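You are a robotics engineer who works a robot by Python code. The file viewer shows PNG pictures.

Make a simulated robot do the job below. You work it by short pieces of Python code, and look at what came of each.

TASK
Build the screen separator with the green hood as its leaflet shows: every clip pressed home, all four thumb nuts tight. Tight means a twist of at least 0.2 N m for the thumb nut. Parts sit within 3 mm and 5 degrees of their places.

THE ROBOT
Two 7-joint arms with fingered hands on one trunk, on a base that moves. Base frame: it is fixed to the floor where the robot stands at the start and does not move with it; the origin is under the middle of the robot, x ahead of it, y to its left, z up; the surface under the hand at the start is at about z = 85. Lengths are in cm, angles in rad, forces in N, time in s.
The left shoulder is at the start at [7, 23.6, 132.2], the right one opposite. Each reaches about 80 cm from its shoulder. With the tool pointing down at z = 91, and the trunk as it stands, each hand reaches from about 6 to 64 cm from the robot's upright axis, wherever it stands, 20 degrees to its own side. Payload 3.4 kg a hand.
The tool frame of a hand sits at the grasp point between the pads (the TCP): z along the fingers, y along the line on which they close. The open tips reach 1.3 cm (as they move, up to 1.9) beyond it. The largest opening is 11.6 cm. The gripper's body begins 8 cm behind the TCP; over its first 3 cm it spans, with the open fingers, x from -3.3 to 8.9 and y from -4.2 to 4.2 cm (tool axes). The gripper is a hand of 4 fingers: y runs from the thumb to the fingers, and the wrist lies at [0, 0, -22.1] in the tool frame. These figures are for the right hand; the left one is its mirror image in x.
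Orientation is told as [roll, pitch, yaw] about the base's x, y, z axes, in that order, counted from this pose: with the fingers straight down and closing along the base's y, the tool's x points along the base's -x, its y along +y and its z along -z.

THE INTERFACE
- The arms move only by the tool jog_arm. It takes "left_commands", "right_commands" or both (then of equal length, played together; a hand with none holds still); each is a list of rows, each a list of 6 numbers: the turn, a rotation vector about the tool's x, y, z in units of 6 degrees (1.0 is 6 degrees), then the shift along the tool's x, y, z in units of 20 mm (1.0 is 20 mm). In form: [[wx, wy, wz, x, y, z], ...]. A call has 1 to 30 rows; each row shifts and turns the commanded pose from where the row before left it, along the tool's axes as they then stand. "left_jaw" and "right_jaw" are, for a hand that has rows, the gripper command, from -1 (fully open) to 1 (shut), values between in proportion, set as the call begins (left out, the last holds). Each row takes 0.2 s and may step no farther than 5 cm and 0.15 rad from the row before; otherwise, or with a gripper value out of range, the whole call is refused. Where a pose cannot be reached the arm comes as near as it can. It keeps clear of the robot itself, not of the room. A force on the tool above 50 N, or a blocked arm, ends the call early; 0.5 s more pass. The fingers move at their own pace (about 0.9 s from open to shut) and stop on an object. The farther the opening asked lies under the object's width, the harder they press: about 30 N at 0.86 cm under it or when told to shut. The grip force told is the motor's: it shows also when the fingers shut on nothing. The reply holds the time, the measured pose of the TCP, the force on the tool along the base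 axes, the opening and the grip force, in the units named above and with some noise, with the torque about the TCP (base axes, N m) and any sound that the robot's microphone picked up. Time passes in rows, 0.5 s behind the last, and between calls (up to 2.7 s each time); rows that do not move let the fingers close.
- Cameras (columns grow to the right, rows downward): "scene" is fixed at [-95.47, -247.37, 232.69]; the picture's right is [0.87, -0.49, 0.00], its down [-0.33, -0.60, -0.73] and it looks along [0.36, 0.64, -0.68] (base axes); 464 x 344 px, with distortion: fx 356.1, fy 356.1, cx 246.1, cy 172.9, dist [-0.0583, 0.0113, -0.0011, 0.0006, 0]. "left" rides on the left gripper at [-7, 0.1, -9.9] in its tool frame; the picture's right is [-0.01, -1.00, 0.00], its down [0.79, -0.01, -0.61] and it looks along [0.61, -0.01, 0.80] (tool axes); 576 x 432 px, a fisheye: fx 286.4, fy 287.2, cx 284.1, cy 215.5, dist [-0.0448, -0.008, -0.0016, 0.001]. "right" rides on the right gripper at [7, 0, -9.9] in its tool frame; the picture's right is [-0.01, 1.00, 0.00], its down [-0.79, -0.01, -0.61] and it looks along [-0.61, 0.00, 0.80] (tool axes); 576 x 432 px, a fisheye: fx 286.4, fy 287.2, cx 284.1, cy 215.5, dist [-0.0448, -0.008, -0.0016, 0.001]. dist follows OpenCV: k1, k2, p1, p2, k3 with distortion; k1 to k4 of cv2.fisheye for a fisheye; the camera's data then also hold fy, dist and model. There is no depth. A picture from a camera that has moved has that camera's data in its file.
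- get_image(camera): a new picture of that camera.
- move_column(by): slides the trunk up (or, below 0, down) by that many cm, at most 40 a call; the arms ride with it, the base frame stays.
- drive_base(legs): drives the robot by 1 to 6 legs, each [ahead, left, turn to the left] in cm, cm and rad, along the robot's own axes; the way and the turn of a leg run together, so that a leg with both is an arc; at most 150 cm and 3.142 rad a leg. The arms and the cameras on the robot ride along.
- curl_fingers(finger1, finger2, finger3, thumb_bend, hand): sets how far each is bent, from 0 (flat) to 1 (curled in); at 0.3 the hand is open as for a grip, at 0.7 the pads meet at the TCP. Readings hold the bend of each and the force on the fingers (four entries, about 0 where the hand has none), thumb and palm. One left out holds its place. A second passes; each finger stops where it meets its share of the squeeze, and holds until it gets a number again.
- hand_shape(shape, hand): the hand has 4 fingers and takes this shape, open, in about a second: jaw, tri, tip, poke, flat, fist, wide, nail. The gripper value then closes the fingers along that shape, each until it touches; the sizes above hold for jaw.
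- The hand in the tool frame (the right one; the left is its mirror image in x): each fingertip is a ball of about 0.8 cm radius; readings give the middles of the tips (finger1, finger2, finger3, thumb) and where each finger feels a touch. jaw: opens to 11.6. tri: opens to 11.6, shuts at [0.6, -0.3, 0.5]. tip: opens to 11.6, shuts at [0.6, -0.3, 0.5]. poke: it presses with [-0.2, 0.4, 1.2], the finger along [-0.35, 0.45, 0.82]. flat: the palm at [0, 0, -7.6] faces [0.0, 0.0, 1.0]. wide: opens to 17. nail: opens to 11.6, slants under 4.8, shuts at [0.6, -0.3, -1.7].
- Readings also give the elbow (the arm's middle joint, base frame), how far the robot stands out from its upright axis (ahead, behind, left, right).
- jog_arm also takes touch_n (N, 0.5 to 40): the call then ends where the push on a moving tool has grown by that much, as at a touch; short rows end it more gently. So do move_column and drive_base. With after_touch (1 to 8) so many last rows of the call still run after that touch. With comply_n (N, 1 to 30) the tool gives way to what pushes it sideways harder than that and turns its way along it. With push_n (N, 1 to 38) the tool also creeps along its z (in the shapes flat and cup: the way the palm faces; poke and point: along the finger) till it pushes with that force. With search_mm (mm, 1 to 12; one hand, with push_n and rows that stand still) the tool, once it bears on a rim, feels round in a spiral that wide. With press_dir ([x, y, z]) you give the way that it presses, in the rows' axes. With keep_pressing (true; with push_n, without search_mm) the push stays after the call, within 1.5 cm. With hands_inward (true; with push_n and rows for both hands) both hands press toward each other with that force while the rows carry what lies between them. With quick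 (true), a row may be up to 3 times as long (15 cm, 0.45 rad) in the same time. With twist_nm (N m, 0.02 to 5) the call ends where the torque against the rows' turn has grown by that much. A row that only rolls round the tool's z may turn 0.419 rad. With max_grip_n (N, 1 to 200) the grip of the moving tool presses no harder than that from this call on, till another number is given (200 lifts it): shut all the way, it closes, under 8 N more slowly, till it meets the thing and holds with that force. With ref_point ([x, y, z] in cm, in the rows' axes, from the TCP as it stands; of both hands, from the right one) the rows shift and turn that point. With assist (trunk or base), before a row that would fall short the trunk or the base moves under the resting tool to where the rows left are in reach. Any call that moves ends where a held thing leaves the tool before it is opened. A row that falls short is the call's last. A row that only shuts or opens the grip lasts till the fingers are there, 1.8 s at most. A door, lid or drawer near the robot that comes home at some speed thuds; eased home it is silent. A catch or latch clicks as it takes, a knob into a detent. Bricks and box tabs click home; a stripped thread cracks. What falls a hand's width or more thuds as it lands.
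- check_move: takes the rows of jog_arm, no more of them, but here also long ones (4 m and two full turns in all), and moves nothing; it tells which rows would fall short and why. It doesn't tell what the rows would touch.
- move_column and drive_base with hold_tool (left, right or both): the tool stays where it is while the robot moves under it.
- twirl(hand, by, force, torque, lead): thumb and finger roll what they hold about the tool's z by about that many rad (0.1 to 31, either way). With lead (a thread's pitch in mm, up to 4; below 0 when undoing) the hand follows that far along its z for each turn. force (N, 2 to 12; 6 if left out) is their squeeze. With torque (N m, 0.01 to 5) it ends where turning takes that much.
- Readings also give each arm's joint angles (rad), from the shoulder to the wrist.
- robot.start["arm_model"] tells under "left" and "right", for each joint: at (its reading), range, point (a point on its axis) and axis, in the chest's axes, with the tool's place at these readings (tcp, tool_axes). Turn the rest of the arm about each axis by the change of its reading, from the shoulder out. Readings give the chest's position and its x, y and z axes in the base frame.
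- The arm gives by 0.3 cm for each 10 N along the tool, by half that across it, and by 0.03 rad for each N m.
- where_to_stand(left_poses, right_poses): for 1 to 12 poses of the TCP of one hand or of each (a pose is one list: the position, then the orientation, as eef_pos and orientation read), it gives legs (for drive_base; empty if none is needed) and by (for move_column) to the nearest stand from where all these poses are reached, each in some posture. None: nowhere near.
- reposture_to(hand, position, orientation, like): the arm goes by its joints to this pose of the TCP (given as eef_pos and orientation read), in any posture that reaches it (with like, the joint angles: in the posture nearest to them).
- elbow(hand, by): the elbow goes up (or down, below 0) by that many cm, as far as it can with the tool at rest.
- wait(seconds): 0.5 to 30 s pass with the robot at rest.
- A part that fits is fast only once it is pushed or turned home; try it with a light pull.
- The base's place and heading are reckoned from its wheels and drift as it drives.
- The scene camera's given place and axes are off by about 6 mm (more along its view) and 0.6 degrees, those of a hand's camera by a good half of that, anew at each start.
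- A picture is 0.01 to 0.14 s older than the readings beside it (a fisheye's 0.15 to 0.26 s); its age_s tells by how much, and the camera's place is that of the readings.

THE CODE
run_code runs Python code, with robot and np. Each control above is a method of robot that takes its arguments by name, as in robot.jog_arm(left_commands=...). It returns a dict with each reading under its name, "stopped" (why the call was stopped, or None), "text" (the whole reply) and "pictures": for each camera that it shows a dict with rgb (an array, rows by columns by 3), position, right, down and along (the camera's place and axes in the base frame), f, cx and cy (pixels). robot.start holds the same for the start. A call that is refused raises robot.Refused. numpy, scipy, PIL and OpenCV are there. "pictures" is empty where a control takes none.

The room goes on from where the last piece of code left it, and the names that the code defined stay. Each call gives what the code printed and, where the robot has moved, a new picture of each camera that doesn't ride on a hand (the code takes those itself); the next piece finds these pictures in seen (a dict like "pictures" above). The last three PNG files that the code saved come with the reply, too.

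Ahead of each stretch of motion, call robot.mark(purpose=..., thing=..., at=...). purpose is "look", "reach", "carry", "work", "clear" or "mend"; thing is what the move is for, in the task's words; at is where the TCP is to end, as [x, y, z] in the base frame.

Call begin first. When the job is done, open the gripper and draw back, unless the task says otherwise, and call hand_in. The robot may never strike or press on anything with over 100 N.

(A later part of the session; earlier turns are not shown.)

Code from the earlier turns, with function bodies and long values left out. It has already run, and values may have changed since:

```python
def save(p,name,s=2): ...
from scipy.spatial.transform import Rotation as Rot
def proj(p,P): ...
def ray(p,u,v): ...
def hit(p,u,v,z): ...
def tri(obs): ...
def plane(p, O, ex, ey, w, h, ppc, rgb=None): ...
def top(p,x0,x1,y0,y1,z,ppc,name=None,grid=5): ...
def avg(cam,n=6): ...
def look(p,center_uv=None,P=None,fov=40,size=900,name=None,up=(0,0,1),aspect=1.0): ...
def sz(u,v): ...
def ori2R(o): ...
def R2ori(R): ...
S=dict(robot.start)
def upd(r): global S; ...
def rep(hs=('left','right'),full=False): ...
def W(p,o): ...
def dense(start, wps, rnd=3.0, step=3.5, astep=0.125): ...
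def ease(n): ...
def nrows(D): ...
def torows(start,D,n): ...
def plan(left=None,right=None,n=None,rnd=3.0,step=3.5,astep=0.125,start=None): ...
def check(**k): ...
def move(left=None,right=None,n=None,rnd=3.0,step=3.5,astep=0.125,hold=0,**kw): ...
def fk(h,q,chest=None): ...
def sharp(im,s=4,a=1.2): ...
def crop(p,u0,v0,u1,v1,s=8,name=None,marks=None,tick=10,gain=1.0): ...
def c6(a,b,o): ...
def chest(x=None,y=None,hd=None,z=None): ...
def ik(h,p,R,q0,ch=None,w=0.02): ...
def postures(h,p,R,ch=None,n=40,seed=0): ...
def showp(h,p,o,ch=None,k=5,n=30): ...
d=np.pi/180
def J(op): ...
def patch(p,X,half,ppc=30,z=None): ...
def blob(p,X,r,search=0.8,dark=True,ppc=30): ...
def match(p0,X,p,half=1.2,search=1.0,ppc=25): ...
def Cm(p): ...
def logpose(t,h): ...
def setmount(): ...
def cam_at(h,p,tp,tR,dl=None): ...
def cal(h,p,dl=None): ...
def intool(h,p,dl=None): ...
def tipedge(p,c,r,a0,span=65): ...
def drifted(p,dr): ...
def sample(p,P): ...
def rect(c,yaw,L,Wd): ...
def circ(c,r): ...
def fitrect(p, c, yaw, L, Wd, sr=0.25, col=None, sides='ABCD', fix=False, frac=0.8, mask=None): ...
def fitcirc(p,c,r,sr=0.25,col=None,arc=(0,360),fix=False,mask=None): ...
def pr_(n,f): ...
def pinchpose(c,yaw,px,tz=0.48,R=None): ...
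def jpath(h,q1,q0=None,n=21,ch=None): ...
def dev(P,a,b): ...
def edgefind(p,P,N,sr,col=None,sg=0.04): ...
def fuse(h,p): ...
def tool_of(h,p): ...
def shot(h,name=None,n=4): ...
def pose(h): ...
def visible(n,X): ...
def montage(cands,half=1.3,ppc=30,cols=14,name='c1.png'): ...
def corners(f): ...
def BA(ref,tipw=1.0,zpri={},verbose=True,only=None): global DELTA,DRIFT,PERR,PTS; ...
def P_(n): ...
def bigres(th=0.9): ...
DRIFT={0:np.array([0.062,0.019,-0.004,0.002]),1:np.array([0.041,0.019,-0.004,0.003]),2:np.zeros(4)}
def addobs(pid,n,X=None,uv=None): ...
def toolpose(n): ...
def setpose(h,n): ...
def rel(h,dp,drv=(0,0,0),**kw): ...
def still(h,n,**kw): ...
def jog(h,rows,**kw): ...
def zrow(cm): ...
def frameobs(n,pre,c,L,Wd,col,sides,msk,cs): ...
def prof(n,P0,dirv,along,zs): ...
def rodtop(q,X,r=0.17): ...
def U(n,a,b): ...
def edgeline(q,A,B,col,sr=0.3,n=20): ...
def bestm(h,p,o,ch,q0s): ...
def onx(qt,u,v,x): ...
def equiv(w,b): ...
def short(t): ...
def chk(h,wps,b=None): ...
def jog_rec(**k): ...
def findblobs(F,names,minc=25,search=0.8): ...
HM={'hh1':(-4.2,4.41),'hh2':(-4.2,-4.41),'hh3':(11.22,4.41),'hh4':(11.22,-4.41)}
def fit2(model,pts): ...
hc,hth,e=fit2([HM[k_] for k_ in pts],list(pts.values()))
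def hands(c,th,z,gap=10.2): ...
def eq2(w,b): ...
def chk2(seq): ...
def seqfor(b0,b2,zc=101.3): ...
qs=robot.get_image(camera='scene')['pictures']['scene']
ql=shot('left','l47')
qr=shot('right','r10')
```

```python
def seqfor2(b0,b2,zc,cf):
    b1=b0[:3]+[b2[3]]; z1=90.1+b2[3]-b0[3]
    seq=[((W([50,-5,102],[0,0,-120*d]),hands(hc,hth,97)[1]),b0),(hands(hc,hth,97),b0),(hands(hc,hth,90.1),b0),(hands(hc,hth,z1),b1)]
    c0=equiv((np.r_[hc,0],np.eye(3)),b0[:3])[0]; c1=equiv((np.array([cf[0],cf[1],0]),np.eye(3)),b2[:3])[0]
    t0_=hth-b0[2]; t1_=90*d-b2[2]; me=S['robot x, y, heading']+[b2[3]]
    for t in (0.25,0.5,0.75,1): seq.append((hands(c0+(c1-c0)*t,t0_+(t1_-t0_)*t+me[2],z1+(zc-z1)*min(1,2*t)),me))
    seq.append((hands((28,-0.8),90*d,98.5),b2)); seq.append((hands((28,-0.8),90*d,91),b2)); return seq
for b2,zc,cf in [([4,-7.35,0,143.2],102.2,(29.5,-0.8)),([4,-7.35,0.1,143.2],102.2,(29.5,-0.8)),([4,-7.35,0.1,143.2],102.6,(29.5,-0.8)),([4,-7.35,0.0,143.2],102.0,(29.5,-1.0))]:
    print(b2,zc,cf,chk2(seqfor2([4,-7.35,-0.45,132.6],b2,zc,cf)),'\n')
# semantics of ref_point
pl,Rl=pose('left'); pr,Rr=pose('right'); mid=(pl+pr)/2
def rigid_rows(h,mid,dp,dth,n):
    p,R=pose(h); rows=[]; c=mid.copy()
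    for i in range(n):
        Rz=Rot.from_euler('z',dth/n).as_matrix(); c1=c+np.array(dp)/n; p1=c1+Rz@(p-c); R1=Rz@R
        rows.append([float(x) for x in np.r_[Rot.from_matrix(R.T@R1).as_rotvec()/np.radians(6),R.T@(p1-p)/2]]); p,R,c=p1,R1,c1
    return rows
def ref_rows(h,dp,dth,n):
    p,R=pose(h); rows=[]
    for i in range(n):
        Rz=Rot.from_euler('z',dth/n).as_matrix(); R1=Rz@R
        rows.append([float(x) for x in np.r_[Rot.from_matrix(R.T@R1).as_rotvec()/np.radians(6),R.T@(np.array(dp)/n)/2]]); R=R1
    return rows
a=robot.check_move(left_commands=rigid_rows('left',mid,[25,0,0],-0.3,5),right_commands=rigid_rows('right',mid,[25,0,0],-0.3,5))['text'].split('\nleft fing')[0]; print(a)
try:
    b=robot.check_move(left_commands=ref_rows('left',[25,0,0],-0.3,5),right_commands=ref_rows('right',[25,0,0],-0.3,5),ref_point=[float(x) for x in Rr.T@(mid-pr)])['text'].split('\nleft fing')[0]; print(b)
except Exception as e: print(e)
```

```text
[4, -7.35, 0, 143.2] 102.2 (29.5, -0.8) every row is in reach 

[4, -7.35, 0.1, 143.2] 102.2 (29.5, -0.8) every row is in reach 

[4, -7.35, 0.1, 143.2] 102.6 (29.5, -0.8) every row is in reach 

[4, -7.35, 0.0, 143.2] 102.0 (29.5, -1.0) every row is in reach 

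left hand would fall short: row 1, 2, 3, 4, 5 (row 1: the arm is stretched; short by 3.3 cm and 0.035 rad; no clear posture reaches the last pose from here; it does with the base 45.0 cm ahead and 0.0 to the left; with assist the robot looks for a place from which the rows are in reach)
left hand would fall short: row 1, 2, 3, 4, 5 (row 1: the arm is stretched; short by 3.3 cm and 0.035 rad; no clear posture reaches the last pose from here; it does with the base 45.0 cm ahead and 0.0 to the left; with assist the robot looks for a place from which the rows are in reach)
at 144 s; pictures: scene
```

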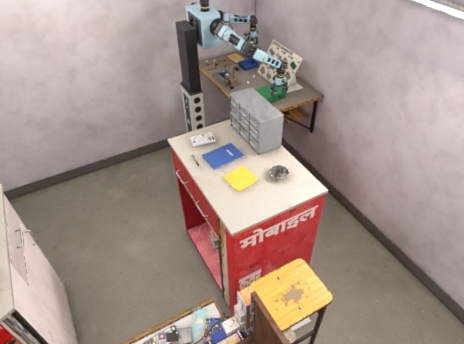

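```python
Lp,Rp=hands(hc,hth,97.1,gap=11.5)
b0=[3.97,-7.36,-0.45]
Le=equiv(Lp,b0); print(Le[0],R2ori(Le[1]),Rp[0])
robot.mark(purpose='reach',thing='green hood',at=[float(x) for x in hands(hc,hth,90.1)[0][0]])
r=move(left=[W([53,2,100],[0,0,-115*d]),Le],right=[Rp],rnd=8)
rep()
r=upd(robot.drive_base(legs=[[0,0,-0.434]],hold_tool='right'))
rep()
STAND=5; DRIFT[5]=np.zeros_like(DRIFT[4])
ql=shot('left','l48'); qr=shot('right','r11'); save(ql,'l.png',2); save(qr,'r.png',2)
```

```text
[ 47.30632602 -14.74858117  97.1       ] [ 0.          0.         -1.05110045] [ 42.15032915 -55.20226036  97.1       ]
t 148.3 stopped: None base [3.97, -7.36, -0.016] chest z 139.73 out [50.4, 26.3, 29.2, 56.7]
left [47.29, -14.61, 96.94] [-0.001, -0.006, -1.054] F [-0.6, -1.0, -0.1] M [0.0, 0.01, -0.02] open 5.01 grip 7.1 
   q [0.665, -0.112, -1.011, 1.187, 0.501, -1.642, 1.504] elb [29.34, 10.17, 119.4] ff [0.1, 7.7, 7.7, 0.1, 0.0, 0.0]
right [42.08, -55.1, 97.01] [-0.002, -0.001, 1.653] F [0.6, -0.3, 0.2] M [0.04, 0.01, 0.01] open 7.92 grip 0.2 
   q [0.867, 1.41, -1.421, 1.614, -1.721, 1.031, 0.14] elb [15.94, -57.74, 135.37] ff [0.0, 0.0, 0.0, 0.0, 0.1, 0.1]
  > left_touch: [-, [1.91, 0.83, 0.39], [1.91, -0.78, 0.4], -]
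  > left joints allow a turn about the tool's z of: [4.712, -1.047]
  > right joints allow a turn about the tool's z of: [2.793, -3.142]
  > stops so far: 3, the hardest at 53 N
t 152.6 stopped: None base [4.12, -7.33, -0.44] chest z 139.59 out [62.4, 26.3, 29.3, 44.4]
left [40.42, -32.11, 96.97] [-0.001, -0.002, -1.485] F [-0.7, 0.7, 1.0] M [0.01, 0.03, -0.01] open 5.01 grip 7.2 
   q [0.677, -0.106, -1.031, 1.187, 0.52, -1.641, 1.517] elb [34.72, -1.65, 119.46] ff [0.1, 7.7, 7.6, 0.0, 0.1, 0.0]
right [42.34, -54.88, 97.02] [0.0, 0.002, 1.659] F [0.9, -0.4, -0.1] M [0.03, 0.04, 0.01] open 7.92 grip 0.1 
   q [1.121, 0.644, -1.485, 1.127, -1.827, 1.248, -0.023] elb [13.34, -53.6, 129.39] ff [0.0, 0.0, 0.0, 0.0, 0.1, 0.0]
  > left_touch: [-, [1.88, 0.73, 0.44], [1.89, -0.8, 0.4], -]
  > stops so far: 3, the hardest at 53 N
at 153 s; pictures: scene, l.png, r.png
```

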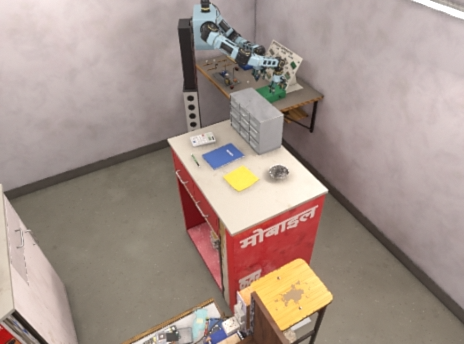

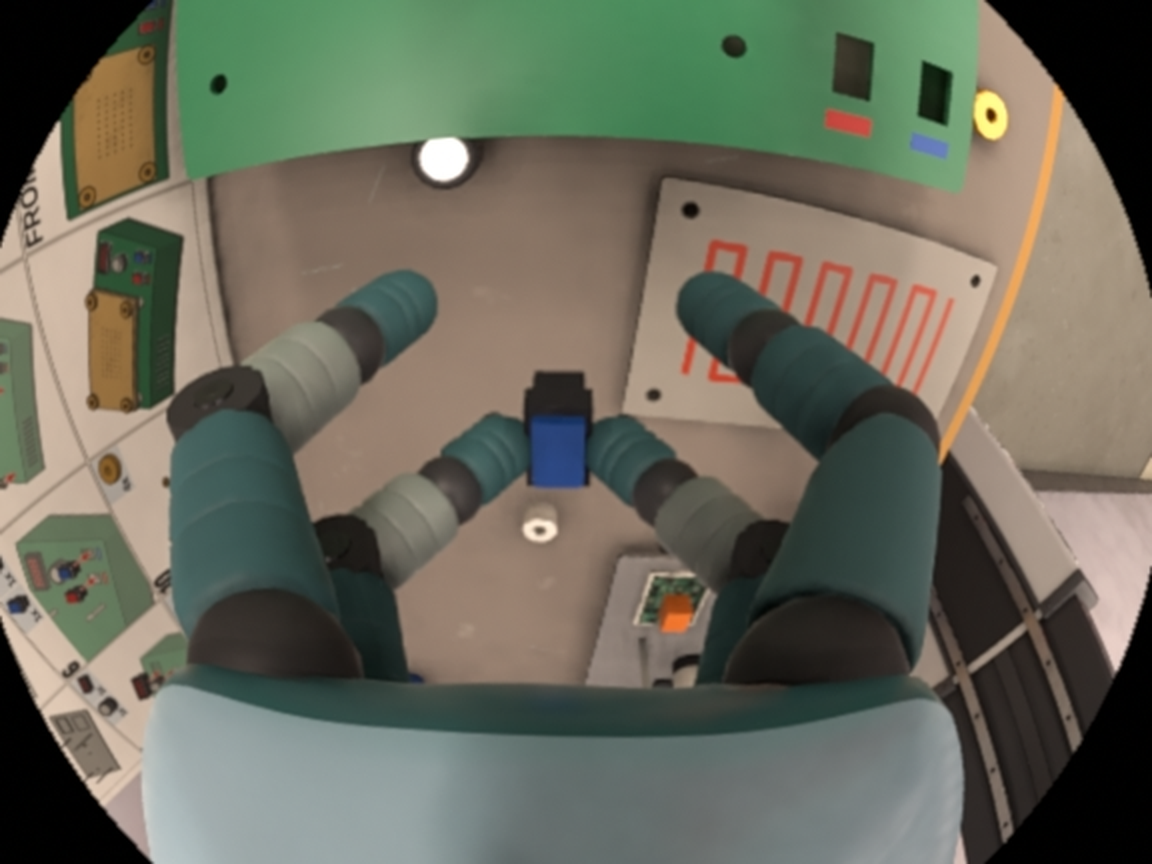

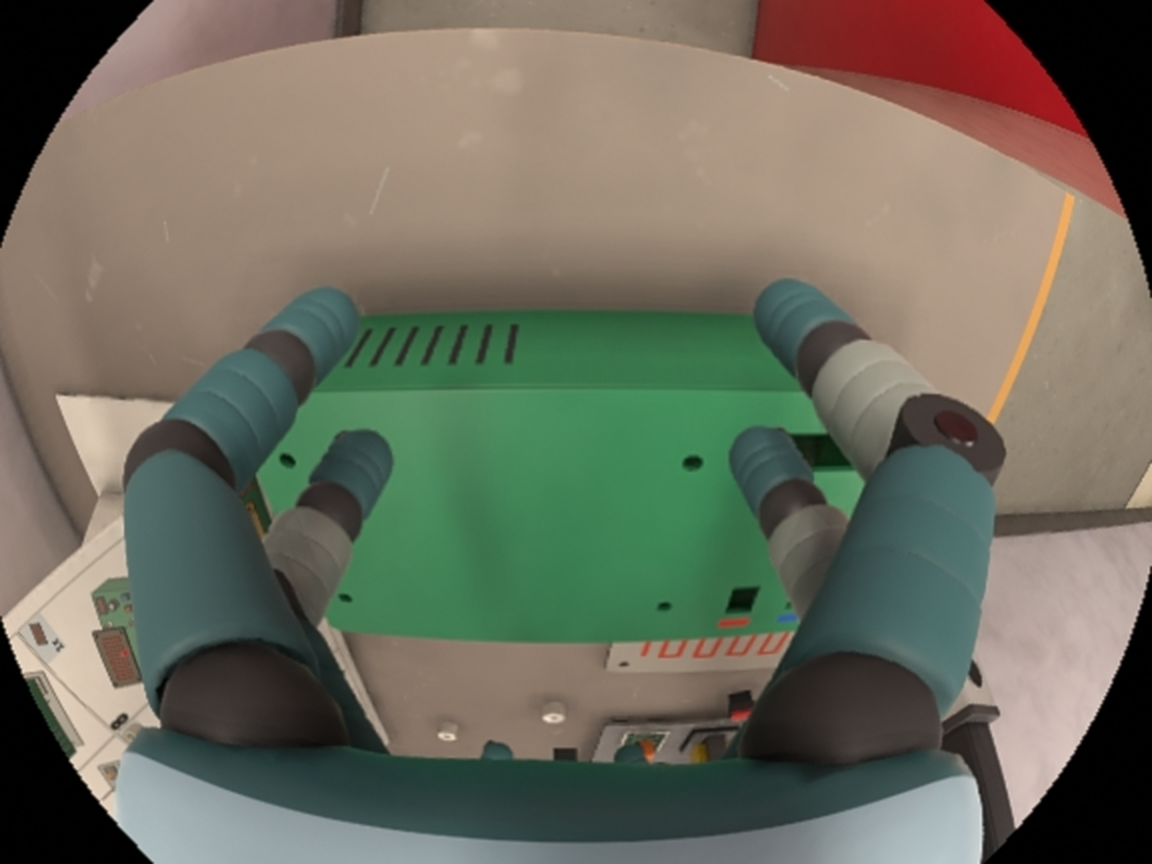

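```python
print(HM)
HMa=np.array(HM)
def Rz2(th): return np.array([[np.cos(th),-np.sin(th)],[np.sin(th),np.cos(th)]])
Hw=HMa@Rz2(hth).T+hc[:2]
res={}
for n,q,uvs in (('l',ql,[(734/2,46/2),(219/2,84/2)]),('r',qr,[(693/2,463/2),(287/2,460/2),(664/2,606/2),(345/2,598/2)])):
    P=[blob(q,hit(q,u-.25,v-.25,90.96),0.35,0.4) for u,v in uvs]
    idx=[int(np.argmin(np.linalg.norm(Hw-p[:2],axis=1))) for p in P]
    print(n,np.round(P,2).tolist(),idx)
    c,th,e=fit2(HMa[idx],P); print(c.round(2),np.degrees(th).round(2),e.tolist()); res[n]=(c,th)
print('knob',hit(ql,443/2,158/2,87.0))
print(pose('left')[0],pose('right')[0])
crop(ql,190,50,260,110,12,'c.png')
```

```text
{'hh1': (-4.2, 4.41), 'hh2': (-4.2, -4.41), 'hh3': (11.22, 4.41), 'hh4': (11.22, -4.41)}
Traceback (most recent call last):
  File "code109", line 4, in <module>
    Hw=HMa@Rz2(hth).T+hc[:2]
       ~~~^~~~~~~~~~~
ValueError: matmul: Input operand 0 does not have enough dimensions (has 0, gufunc core with signature (n?,k),(k,m?)->(n?,m?) requires 1)
at 153 s; pictures: none, as the robot has not moved
```

```python
HMa=np.array(list(HM.values()))
Hw=HMa@Rz2(hth).T+np.array(hc)[:2]
res={}
for n,q,uvs in (('l',ql,[(734/2,46/2),(219/2,84/2)]),('r',qr,[(693/2,463/2),(287/2,460/2),(664/2,606/2),(345/2,598/2)])):
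    P=[blob(q,hit(q,u-.25,v-.25,90.96),0.35,0.4) for u,v in uvs]
    idx=[int(np.argmin(np.linalg.norm(Hw-p[:2],axis=1))) for p in P]
    print(n,np.round(P,2).tolist(),idx)
    c,th,e=fit2(HMa[idx],P); print(c.round(2),np.degrees(th).round(2),e.tolist()); res[n]=(c,th)
print('knob',hit(ql,443/2,158/2,87.0))
print(pose('left')[0],pose('right')[0])
crop(ql,190,50,260,110,12,'c.png');
```

```text
l [[36.39, -40.16, 90.96], [51.69, -38.94, 90.96]] [0, 2]
[ 40.89 -44.23] 4.56 [[-0.04, -0.0], [0.04, 0.0]]
r [[37.07, -48.64, 90.96], [52.54, -47.4, 90.96], [36.36, -39.79, 90.96], [51.86, -38.51, 90.96]] [1, 3, 0, 2]
[ 40.96 -43.87] 4.6 [[0.06, 0.04], [-0.05, 0.04], [0.06, -0.02], [-0.07, -0.06]]
knob [ 44.87226794 -35.12369848  87.        ]
[ 40.42223549 -32.10956682  96.93903015] [ 42.2796742  -54.90201866  97.03432325]
at 153 s; pictures: c.png
```

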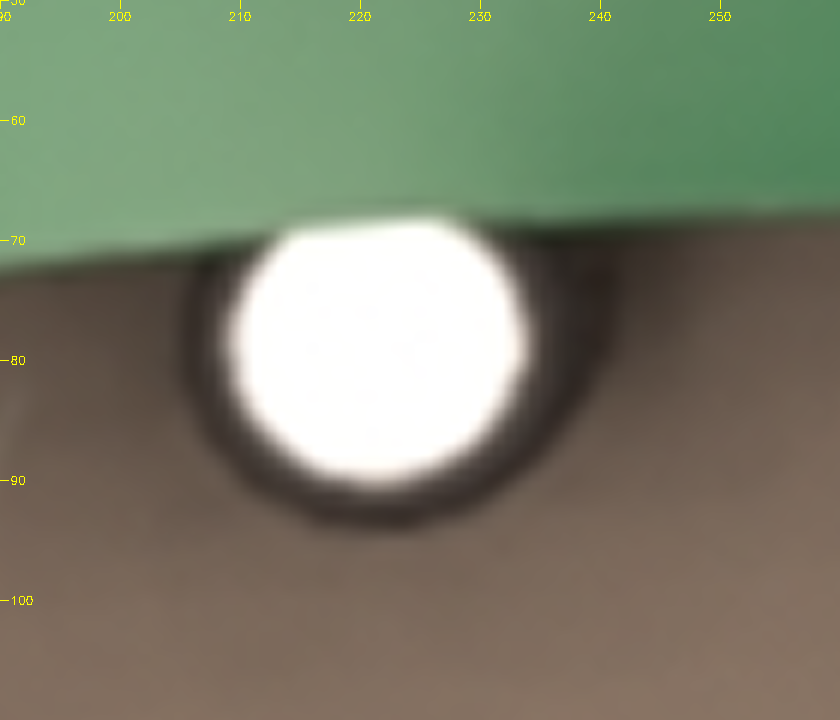

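```python
r=upd(robot.move_column(by=-6.85)); rep()
Lw=hands(res['l'][0],res['l'][1],90.1,gap=10.3)[0]; Rw=hands(res['r'][0],res['r'][1],90.1,gap=10.3)[1]
if not r['stopped']:
    r=move(left=[Lw],right=[Rw],n=3,hold=2); rep()
    ql=shot('left','l49'); qr=shot('right','r12'); save(ql,'l.png',2); save(qr,'r.png',2)
    print(Lw[0],Rw[0])
```

```text
t 153.9 stopped: None base [4.12, -7.33, -0.44] chest z 133.1 out [62.4, 26.3, 29.3, 44.3]
left [40.4, -31.97, 90.2] [-0.001, -0.002, -1.485] F [-0.1, -0.3, -0.3] M [0.01, -0.01, -0.03] open 5.01 grip 7.9 
   q [0.674, -0.108, -1.03, 1.182, 0.515, -1.635, 1.515] elb [34.64, -1.78, 113.19] ff [0.0, 7.7, 7.6, 0.0, 0.0, 0.1]
right [42.39, -54.94, 90.28] [0.0, 0.0, 1.659] F [0.2, 0.0, -0.1] M [0.03, 0.0, 0.01] open 7.92 grip 0.0 
   q [1.115, 0.641, -1.482, 1.122, -1.831, 1.246, -0.026] elb [13.35, -53.6, 122.89] ff [0.1, 0.0, 0.0, 0.1, 0.1, 0.0]
  > left_touch: [-, [1.96, 0.83, 0.43], [1.94, -0.75, 0.42], -]
  > stops so far: 3, the hardest at 53 N
t 155.7 stopped: None base [4.12, -7.33, -0.44] chest z 133.12 out [61.5, 26.3, 29.5, 44.9]
left [39.99, -33.79, 90.03] [-0.002, 0.001, -1.494] F [-0.8, -0.1, -0.4] M [0.0, 0.03, -0.03] open 5.01 grip 7.8 
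   q [0.705, -0.182, -1.033, 1.07, 0.508, -1.604, 1.499] elb [34.0, -3.55, 113.53] ff [0.0, 7.8, 7.6, 0.0, 0.1, 0.1]
right [41.75, -54.14, 90.02] [0.0, -0.001, 1.651] F [0.2, -1.3, 0.0] M [-0.04, -0.04, 0.0] open 7.92 grip 0.1 
   q [1.107, 0.661, -1.487, 1.18, -1.843, 1.244, 0.023] elb [12.86, -53.72, 122.79] ff [0.0, 0.6, 0.9, 0.0, 0.1, 0.0]
  > left_touch: [-, [1.86, 0.83, 0.42], [1.87, -0.75, 0.46], -]
  > right_touch: [-, [-2.58, 4.98, -0.08], [-2.61, -4.85, -0.18], -]
  > left joints allow a turn about the tool's z of: [4.712, -0.698]
  > right joints allow a turn about the tool's z of: [2.967, -2.967]
  > stops so far: 3, the hardest at 53 N
[ 40.07328656 -33.95930237  90.1       ] [ 41.78701029 -54.13435551  90.1       ]
at 156 s; pictures: scene, l.png, r.png
```

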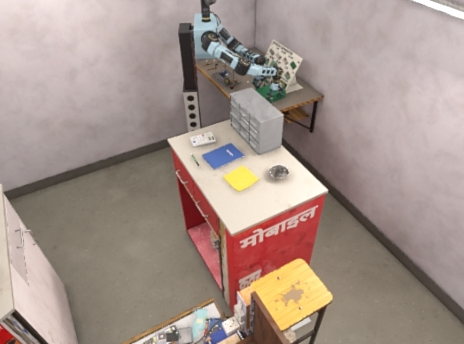

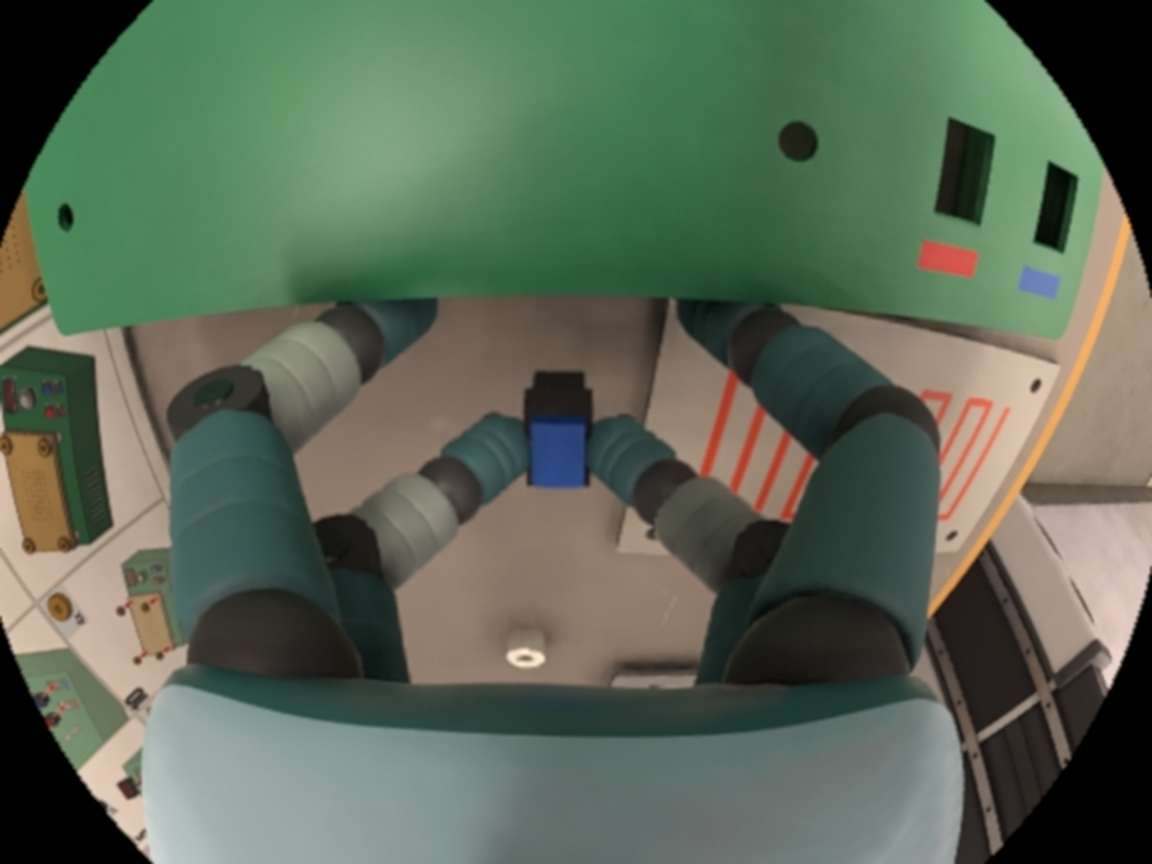

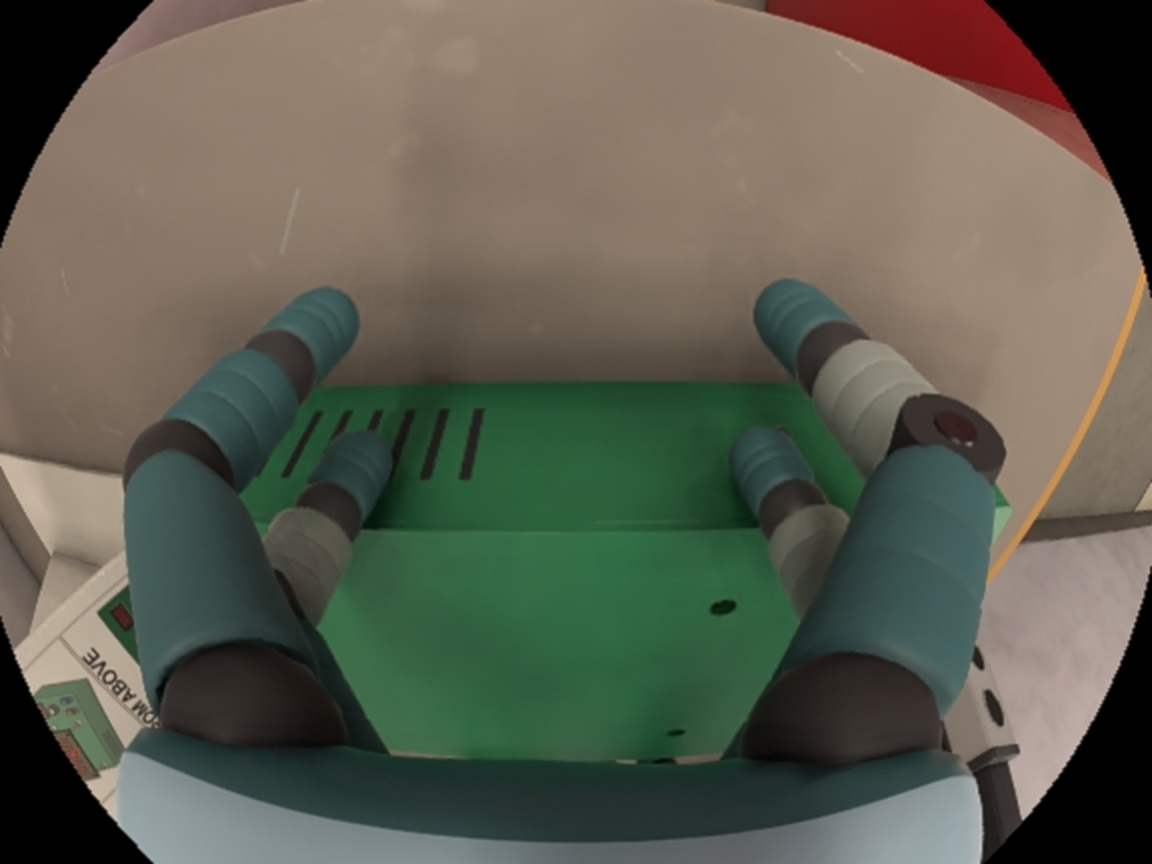

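```python
def refpt():
    pl,Rl=pose('left'); pr,Rr=pose('right'); mid=(pl+pr)/2
    return mid,[float(x) for x in Rr.T@(mid-pr)]
robot.mark(purpose='carry',thing='green hood',at=[38.2,-0.7,91.0])
mid,rp=refpt(); print(mid,rp)
Z=[[0.]*6]*8
r=upd(robot.jog_arm(left_commands=Z,right_commands=Z,push_n=14,hands_inward=True,ref_point=rp)); rep(); print(r['text'][:1500])
```

```text
[ 40.86281793 -43.90933262  90.02741441] [-10.187616124320636, 0.08602088497681627, 0.011756522490185892]
t 157.5 stopped: None base [4.12, -7.33, -0.44] chest z 133.02 out [61.4, 26.3, 29.6, 44.8]
left [40.06, -33.95, 90.12] [-0.003, 0.001, -1.49] F [-1.2, 14.1, 2.3] M [-0.14, -0.01, 0.02] open 5.04 grip 14.8 
   q [0.712, -0.195, -1.03, 1.042, 0.508, -1.595, 1.496] elb [33.67, -4.16, 114.04] ff [7.9, 7.7, 7.6, 0.0, 6.5, 0.0]
right [41.73, -53.8, 90.04] [0.001, 0.005, 1.648] F [2.0, -14.1, 0.0] M [0.06, -0.02, 0.02] open 7.91 grip 0.0 
   q [1.105, 0.661, -1.487, 1.187, -1.85, 1.244, 0.035] elb [12.85, -53.88, 122.65] ff [0.0, 7.1, 6.4, 0.0, 0.0, 0.0]
  > left_touch: [[-2.54, 3.99, -1.13], [1.9, 0.77, 0.38], [1.92, -0.77, 0.42], [-2.51, -3.97, -1.03]]
  > right_touch: [-, [-2.49, 4.93, -0.16], [-2.46, -4.84, -0.12], -]
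  > left joints allow a turn about the tool's z of: [4.712, -0.524]
  > right joints allow a turn about the tool's z of: [2.967, -2.967]
  > stops so far: 3, the hardest at 53 N
time: 157.5
left_eef_pos: [40.06, -33.95, 90.12]
left_orientation: [-0.003, 0.001, -1.49]
left_force: [-1.2, 14.1, 2.3]
left_mean force: [-1.25, 11.73, 2.03]
left_moment: [-0.14, -0.01, 0.02]
left_opening: 5.04
left_gripper_force: 14.8
left_shape: fingers
left_bend: [0.53, 0.67, 0.66, 0.52]
left_finger forces: [7.9, 7.7, 7.6, 0.0, 6.5, 0.0]
left_fingertips: [[-1.9, 3.29, 0.55], [1.92, 1.32, 0.43], [1.85, -1.41, 0.48], [-1.82, -3.3, 0.4]]
left_touch: [[-2.54, 3.99, -1.13], [1.9, 0.77, 0.38], [1.92, -0.77, 0.42], [-2.51, -3.97, -1.03]]
left_joint angles: [0.712, -0.195, -1.03, 1.042, 0.508, -1.595, 1.496]
left_elbow: [33.67, -4.16, 114.04]
right_eef_pos: [41.73, -53.8, 90.04]
right_orientation: [0.001, 0.005, 1.648]
right_force: [2.0, -14.1, 0.0]
right_mean force: [1.33, -11.49, -0.16]
right_moment: [0.06, -0.02, 0.02]
right_opening: 7.91
right_gripper_force: 0.0
right_shape: wide
right_bend: [0.43, 0.42, 0.42, 0.43]
right_finger forces: [0.0, 7.1, 6.4, 0.0, 0.0, 0.0]
right_fingertips: [[1.87, 4.76, 0.47], [-1.95, 4.83, 0.37], [-1.88, -4.74, 0.5], [1.88, -4.82, 0.4]]
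right_touch: [-, [-2.49, 4.93, -0.16], [-2.46, -4.84, -0.12], -]
right_joint angles: [1.105, 0.661, -1.487, 1.187, -1.85, 1.244, 0.035]
right_elbow: [12.85, -53.88, 122.65]
left joints allow a turn about the tool's z of: [4.712, -0.524]
right joints allow a turn about the tool's z of: [2.967, -2.967]
trunk travel left (down, up): [-83.4, 10.6]
robot x, y, heading: [4.12, -7.33, -0.44]
stands out: [61.4, 26.3, 29.6,
at 158 s; pictures: scene
```

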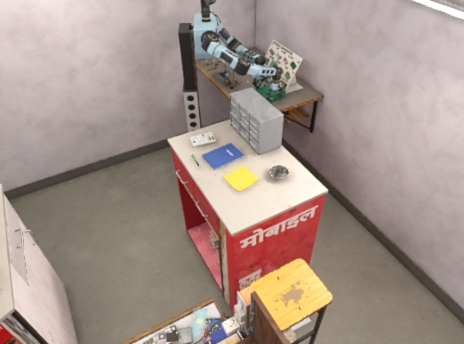

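```python
ql0=shot('left','l50'); qr0=shot('right','r13')
r=upd(robot.move_column(by=2.0)); rep()
ql=shot('left','l51'); qr=shot('right','r14'); save(ql,'l.png',2); save(qr,'r.png',2)
print(np.abs(ql['rgb'][:140].astype(float)-ql0['rgb'][:140]).mean())
```

```text
t 158.4 stopped: None base [4.12, -7.33, -0.44] chest z 134.63 out [61.4, 26.3, 29.6, 45.0]
left [40.01, -33.95, 91.86] [-0.004, 0.006, -1.489] F [-1.6, 13.8, -1.7] M [-0.01, 0.02, 0.02] open 5.04 grip 14.1 
   q [0.716, -0.195, -1.031, 1.047, 0.511, -1.606, 1.497] elb [33.74, -4.11, 115.68] ff [6.7, 7.7, 7.6, 0.0, 6.8, 0.0]
right [41.67, -53.85, 91.98] [0.001, 0.007, 1.645] F [2.0, -13.5, -2.5] M [-0.02, -0.02, -0.14] open 7.92 grip 0.0 
   q [1.11, 0.67, -1.489, 1.204, -1.85, 1.251, 0.045] elb [12.38, -54.04, 124.65] ff [0.1, 5.8, 7.6, 0.0, 0.0, 0.1]
  > left_touch: [[-2.43, 3.46, 0.03], [1.87, 0.74, 0.36], [1.91, -0.77, 0.44], [-2.46, -3.48, -0.23]]
  > right_touch: [-, [-2.54, 4.92, -0.12], [-2.43, -4.82, -0.14], -]
  > stops so far: 3, the hardest at 53 N
4.953108465608466
at 158 s; pictures: scene, l.png, r.png
```

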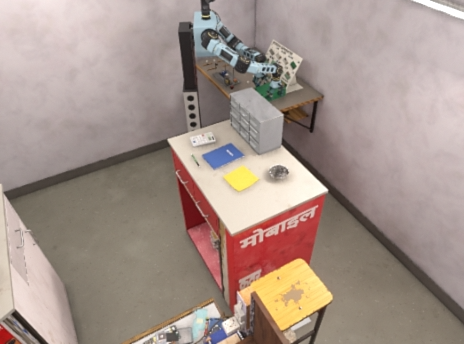

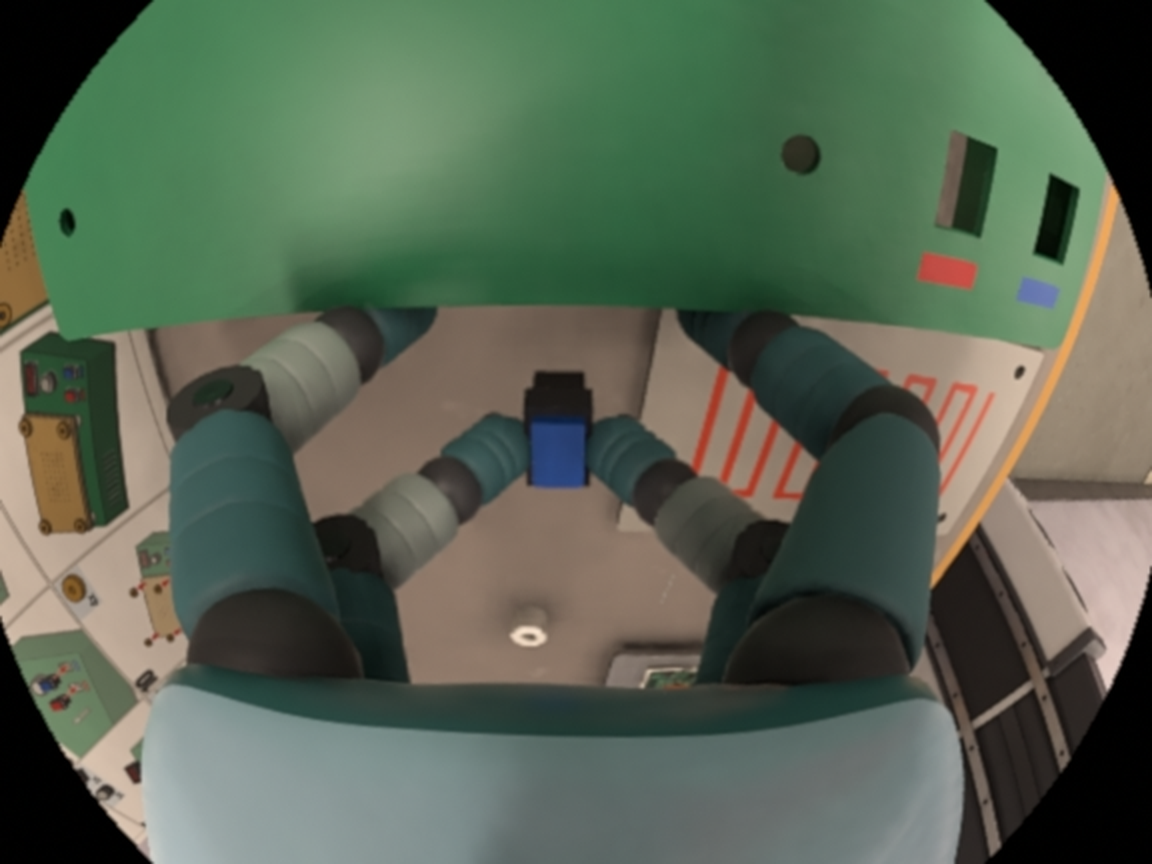

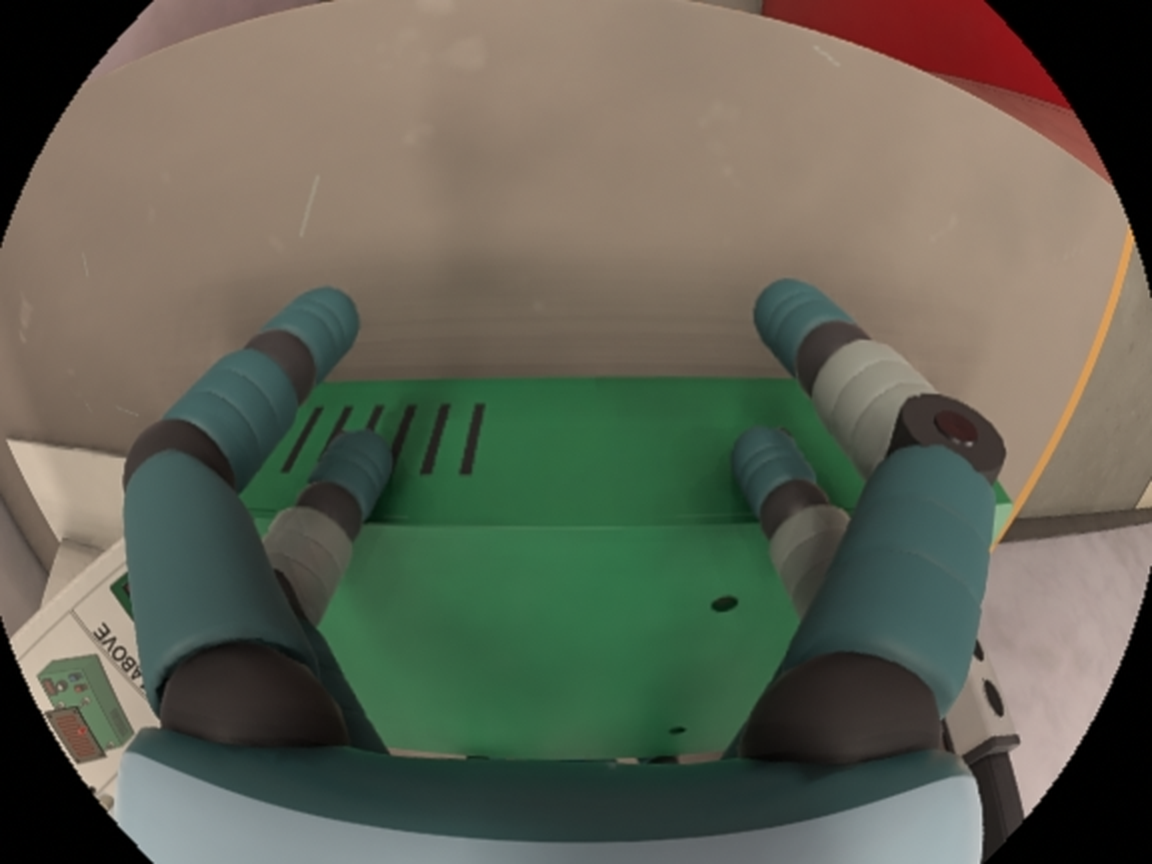

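```python
print(S['trunk travel left (down, up)'])
r=upd(robot.move_column(by=8.5)); rep()
ql=shot('left','l52'); qr=shot('right','r15'); save(ql,'l.png',2); save(qr,'r.png',2)
print(np.abs(ql['rgb'][:140].astype(float)-P_('l51')['rgb'][:140]).mean())
def both_rows(path,n):
    # path(t)->(dp (3), dth) for the middle, cumulative
    out={}
    for h in ('left','right'):
        p,R0=pose(h); rows=[]; pp,tp=path(0.)
        for i in range(1,n+1):
            p1,t1=path(i/n); R=Rot.from_euler('z',tp).as_matrix()@R0
            rows.append([float(x) for x in np.r_[R.T@[0,0,t1-tp]/np.radians(6),R.T@(p1-pp)/2]]); pp,tp=p1,t1
        out[h+'_commands']=rows
    return out
mid,rp=refpt(); me=S['robot x, y, heading']
cf=equiv((np.array([29.5,-0.8,102.3]),np.eye(3)),[me[0],me[1],0.03])[0]; th_now=np.mean([S['left_orientation'][2]+np.pi/2,S['right_orientation'][2]-np.pi/2])
dth=90*d-0.03+me[2]-th_now; print(mid,cf,np.degrees(dth))
sm=lambda t: 3*t*t-2*t**3
def path(t):
    s=0.5*t+0.5*sm(t); dp=(cf-mid)*s; dp[2]=(cf-mid)[2]*sm(min(1,2*t)); return dp,dth*s
c=both_rows(path,24)
print(robot.check_move(**c,ref_point=rp)['text'].split('\nleft fing')[0])
print(np.abs(np.array(c['left_commands'])).max(0))
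```

```text
[-85.4, 8.6]
t 160.0 stopped: None base [4.12, -7.33, -0.44] chest z 143.31 out [61.4, 26.3, 29.6, 45.0]
left [40.08, -33.97, 100.34] [-0.004, 0.008, -1.489] F [-1.1, 13.3, -2.4] M [-0.03, 0.02, -0.01] open 5.04 grip 13.9 
   q [0.714, -0.195, -1.031, 1.042, 0.51, -1.6, 1.496] elb [33.74, -4.23, 124.41] ff [6.8, 7.8, 7.7, 0.0, 6.7, 0.0]
right [41.54, -53.87, 100.39] [0.002, 0.007, 1.645] F [2.0, -13.5, -1.6] M [-0.04, 0.01, -0.05] open 7.92 grip 0.1 
   q [1.107, 0.667, -1.487, 1.199, -1.854, 1.25, 0.044] elb [12.96, -53.95, 133.04] ff [0.0, 6.2, 7.2, 0.0, 0.1, 0.0]
  > left_touch: [[-2.46, 3.52, -0.14], [1.92, 0.82, 0.39], [1.97, -0.79, 0.44], [-2.43, -3.54, -0.19]]
  > right_touch: [-, [-2.48, 4.94, -0.18], [-2.53, -4.86, -0.18], -]
  > stops so far: 3, the hardest at 53 N
6.367294973544974
[ 40.78505205 -44.00116646 100.34130507] [ 29.7053506 -13.002313  102.3      ] 58.60191282683088
every row is in reach
[0.00399897 0.00193099 0.50797123 0.84062195 0.37086376 0.11548581]
at 160 s; pictures: scene, l.png, r.png
```

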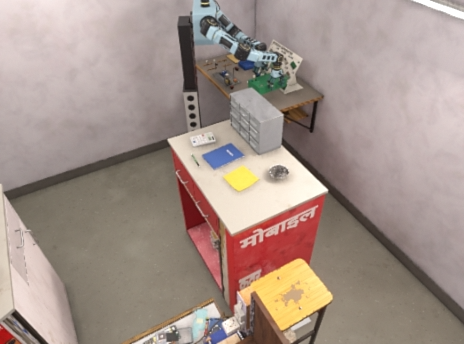

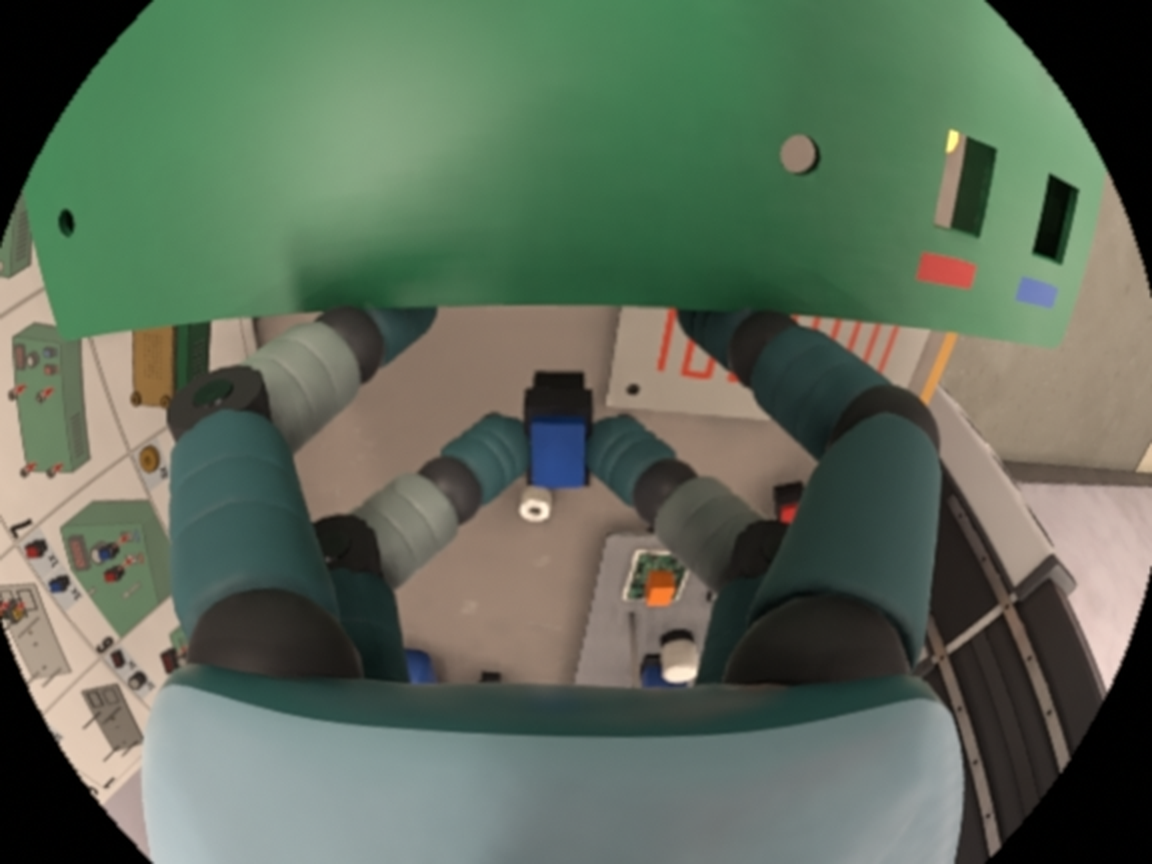

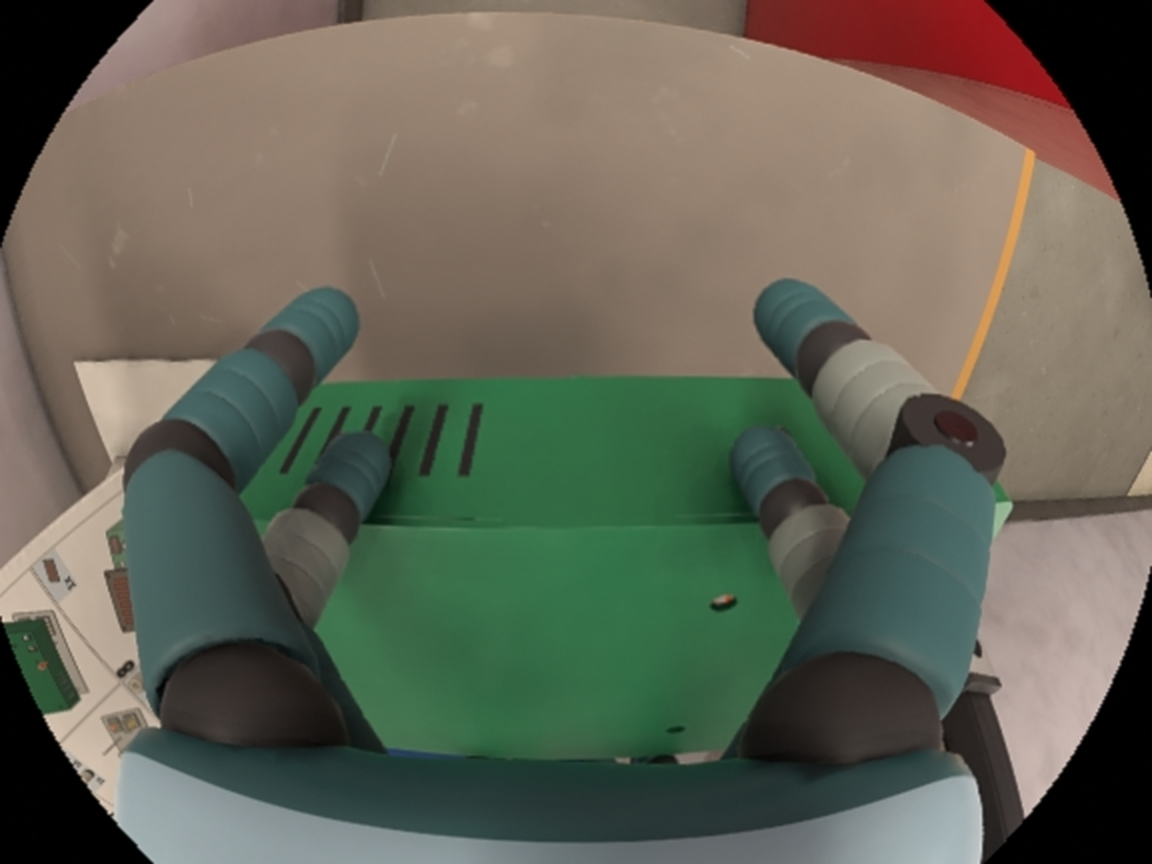

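```python
def path(t):
    s=0.25*t+0.75*sm(t); dp=(cf-mid)*s; dp[2]=(cf-mid)[2]*sm(min(1,2*t)); return dp,dth*s
c=both_rows(path,30)
r=upd(robot.jog_arm(**c,ref_point=rp,push_n=18,hands_inward=True)); rep()
ql=shot('left','l53'); qr=shot('right','r16'); save(ql,'l.png',2); save(qr,'r.png',2)
print(refpt())
```

```text
t 166.6 stopped: None base [4.12, -7.33, -0.44] chest z 143.24 out [40.5, 26.3, 38.1, 29.5]
left [25.31, -11.82, 102.29] [-0.015, -0.046, -0.462] F [-14.0, 7.7, 0.4] M [-0.88, -1.55, 0.17] open 5.08 grip 7.2 
   q [-0.145, 0.353, -0.972, 2.297, 0.044, -1.883, 2.581] elb [21.63, 18.47, 116.59] ff [0.0, 7.7, 7.7, 0.1, 0.0, 0.0]
right [34.86, -13.4, 102.67] [-0.013, -0.04, 2.685] F [13.7, -8.4, -1.4] M [0.88, 1.41, 0.41] open 7.85 grip 0.1 
   q [1.07, 0.063, -1.707, 1.644, -2.051, 1.442, 0.082] elb [22.32, -40.8, 129.74] ff [0.0, 0.0, 0.0, 0.0, 0.1, 0.1]
  > left_touch: [-, [1.94, 0.77, 0.36], [1.9, -0.85, 0.47], -]
  > left joints allow a turn about the tool's z of: [4.887, -0.873]
  > right joints allow a turn about the tool's z of: [3.316, -3.142]
  > stops so far: 3, the hardest at 53 N
(array([ 30.13505159, -12.63488893, 102.50714001]), [-4.629767822270773, 1.4337036667952254, 0.33796157561645346])
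at 167 s; pictures: scene, l.png, r.png
```

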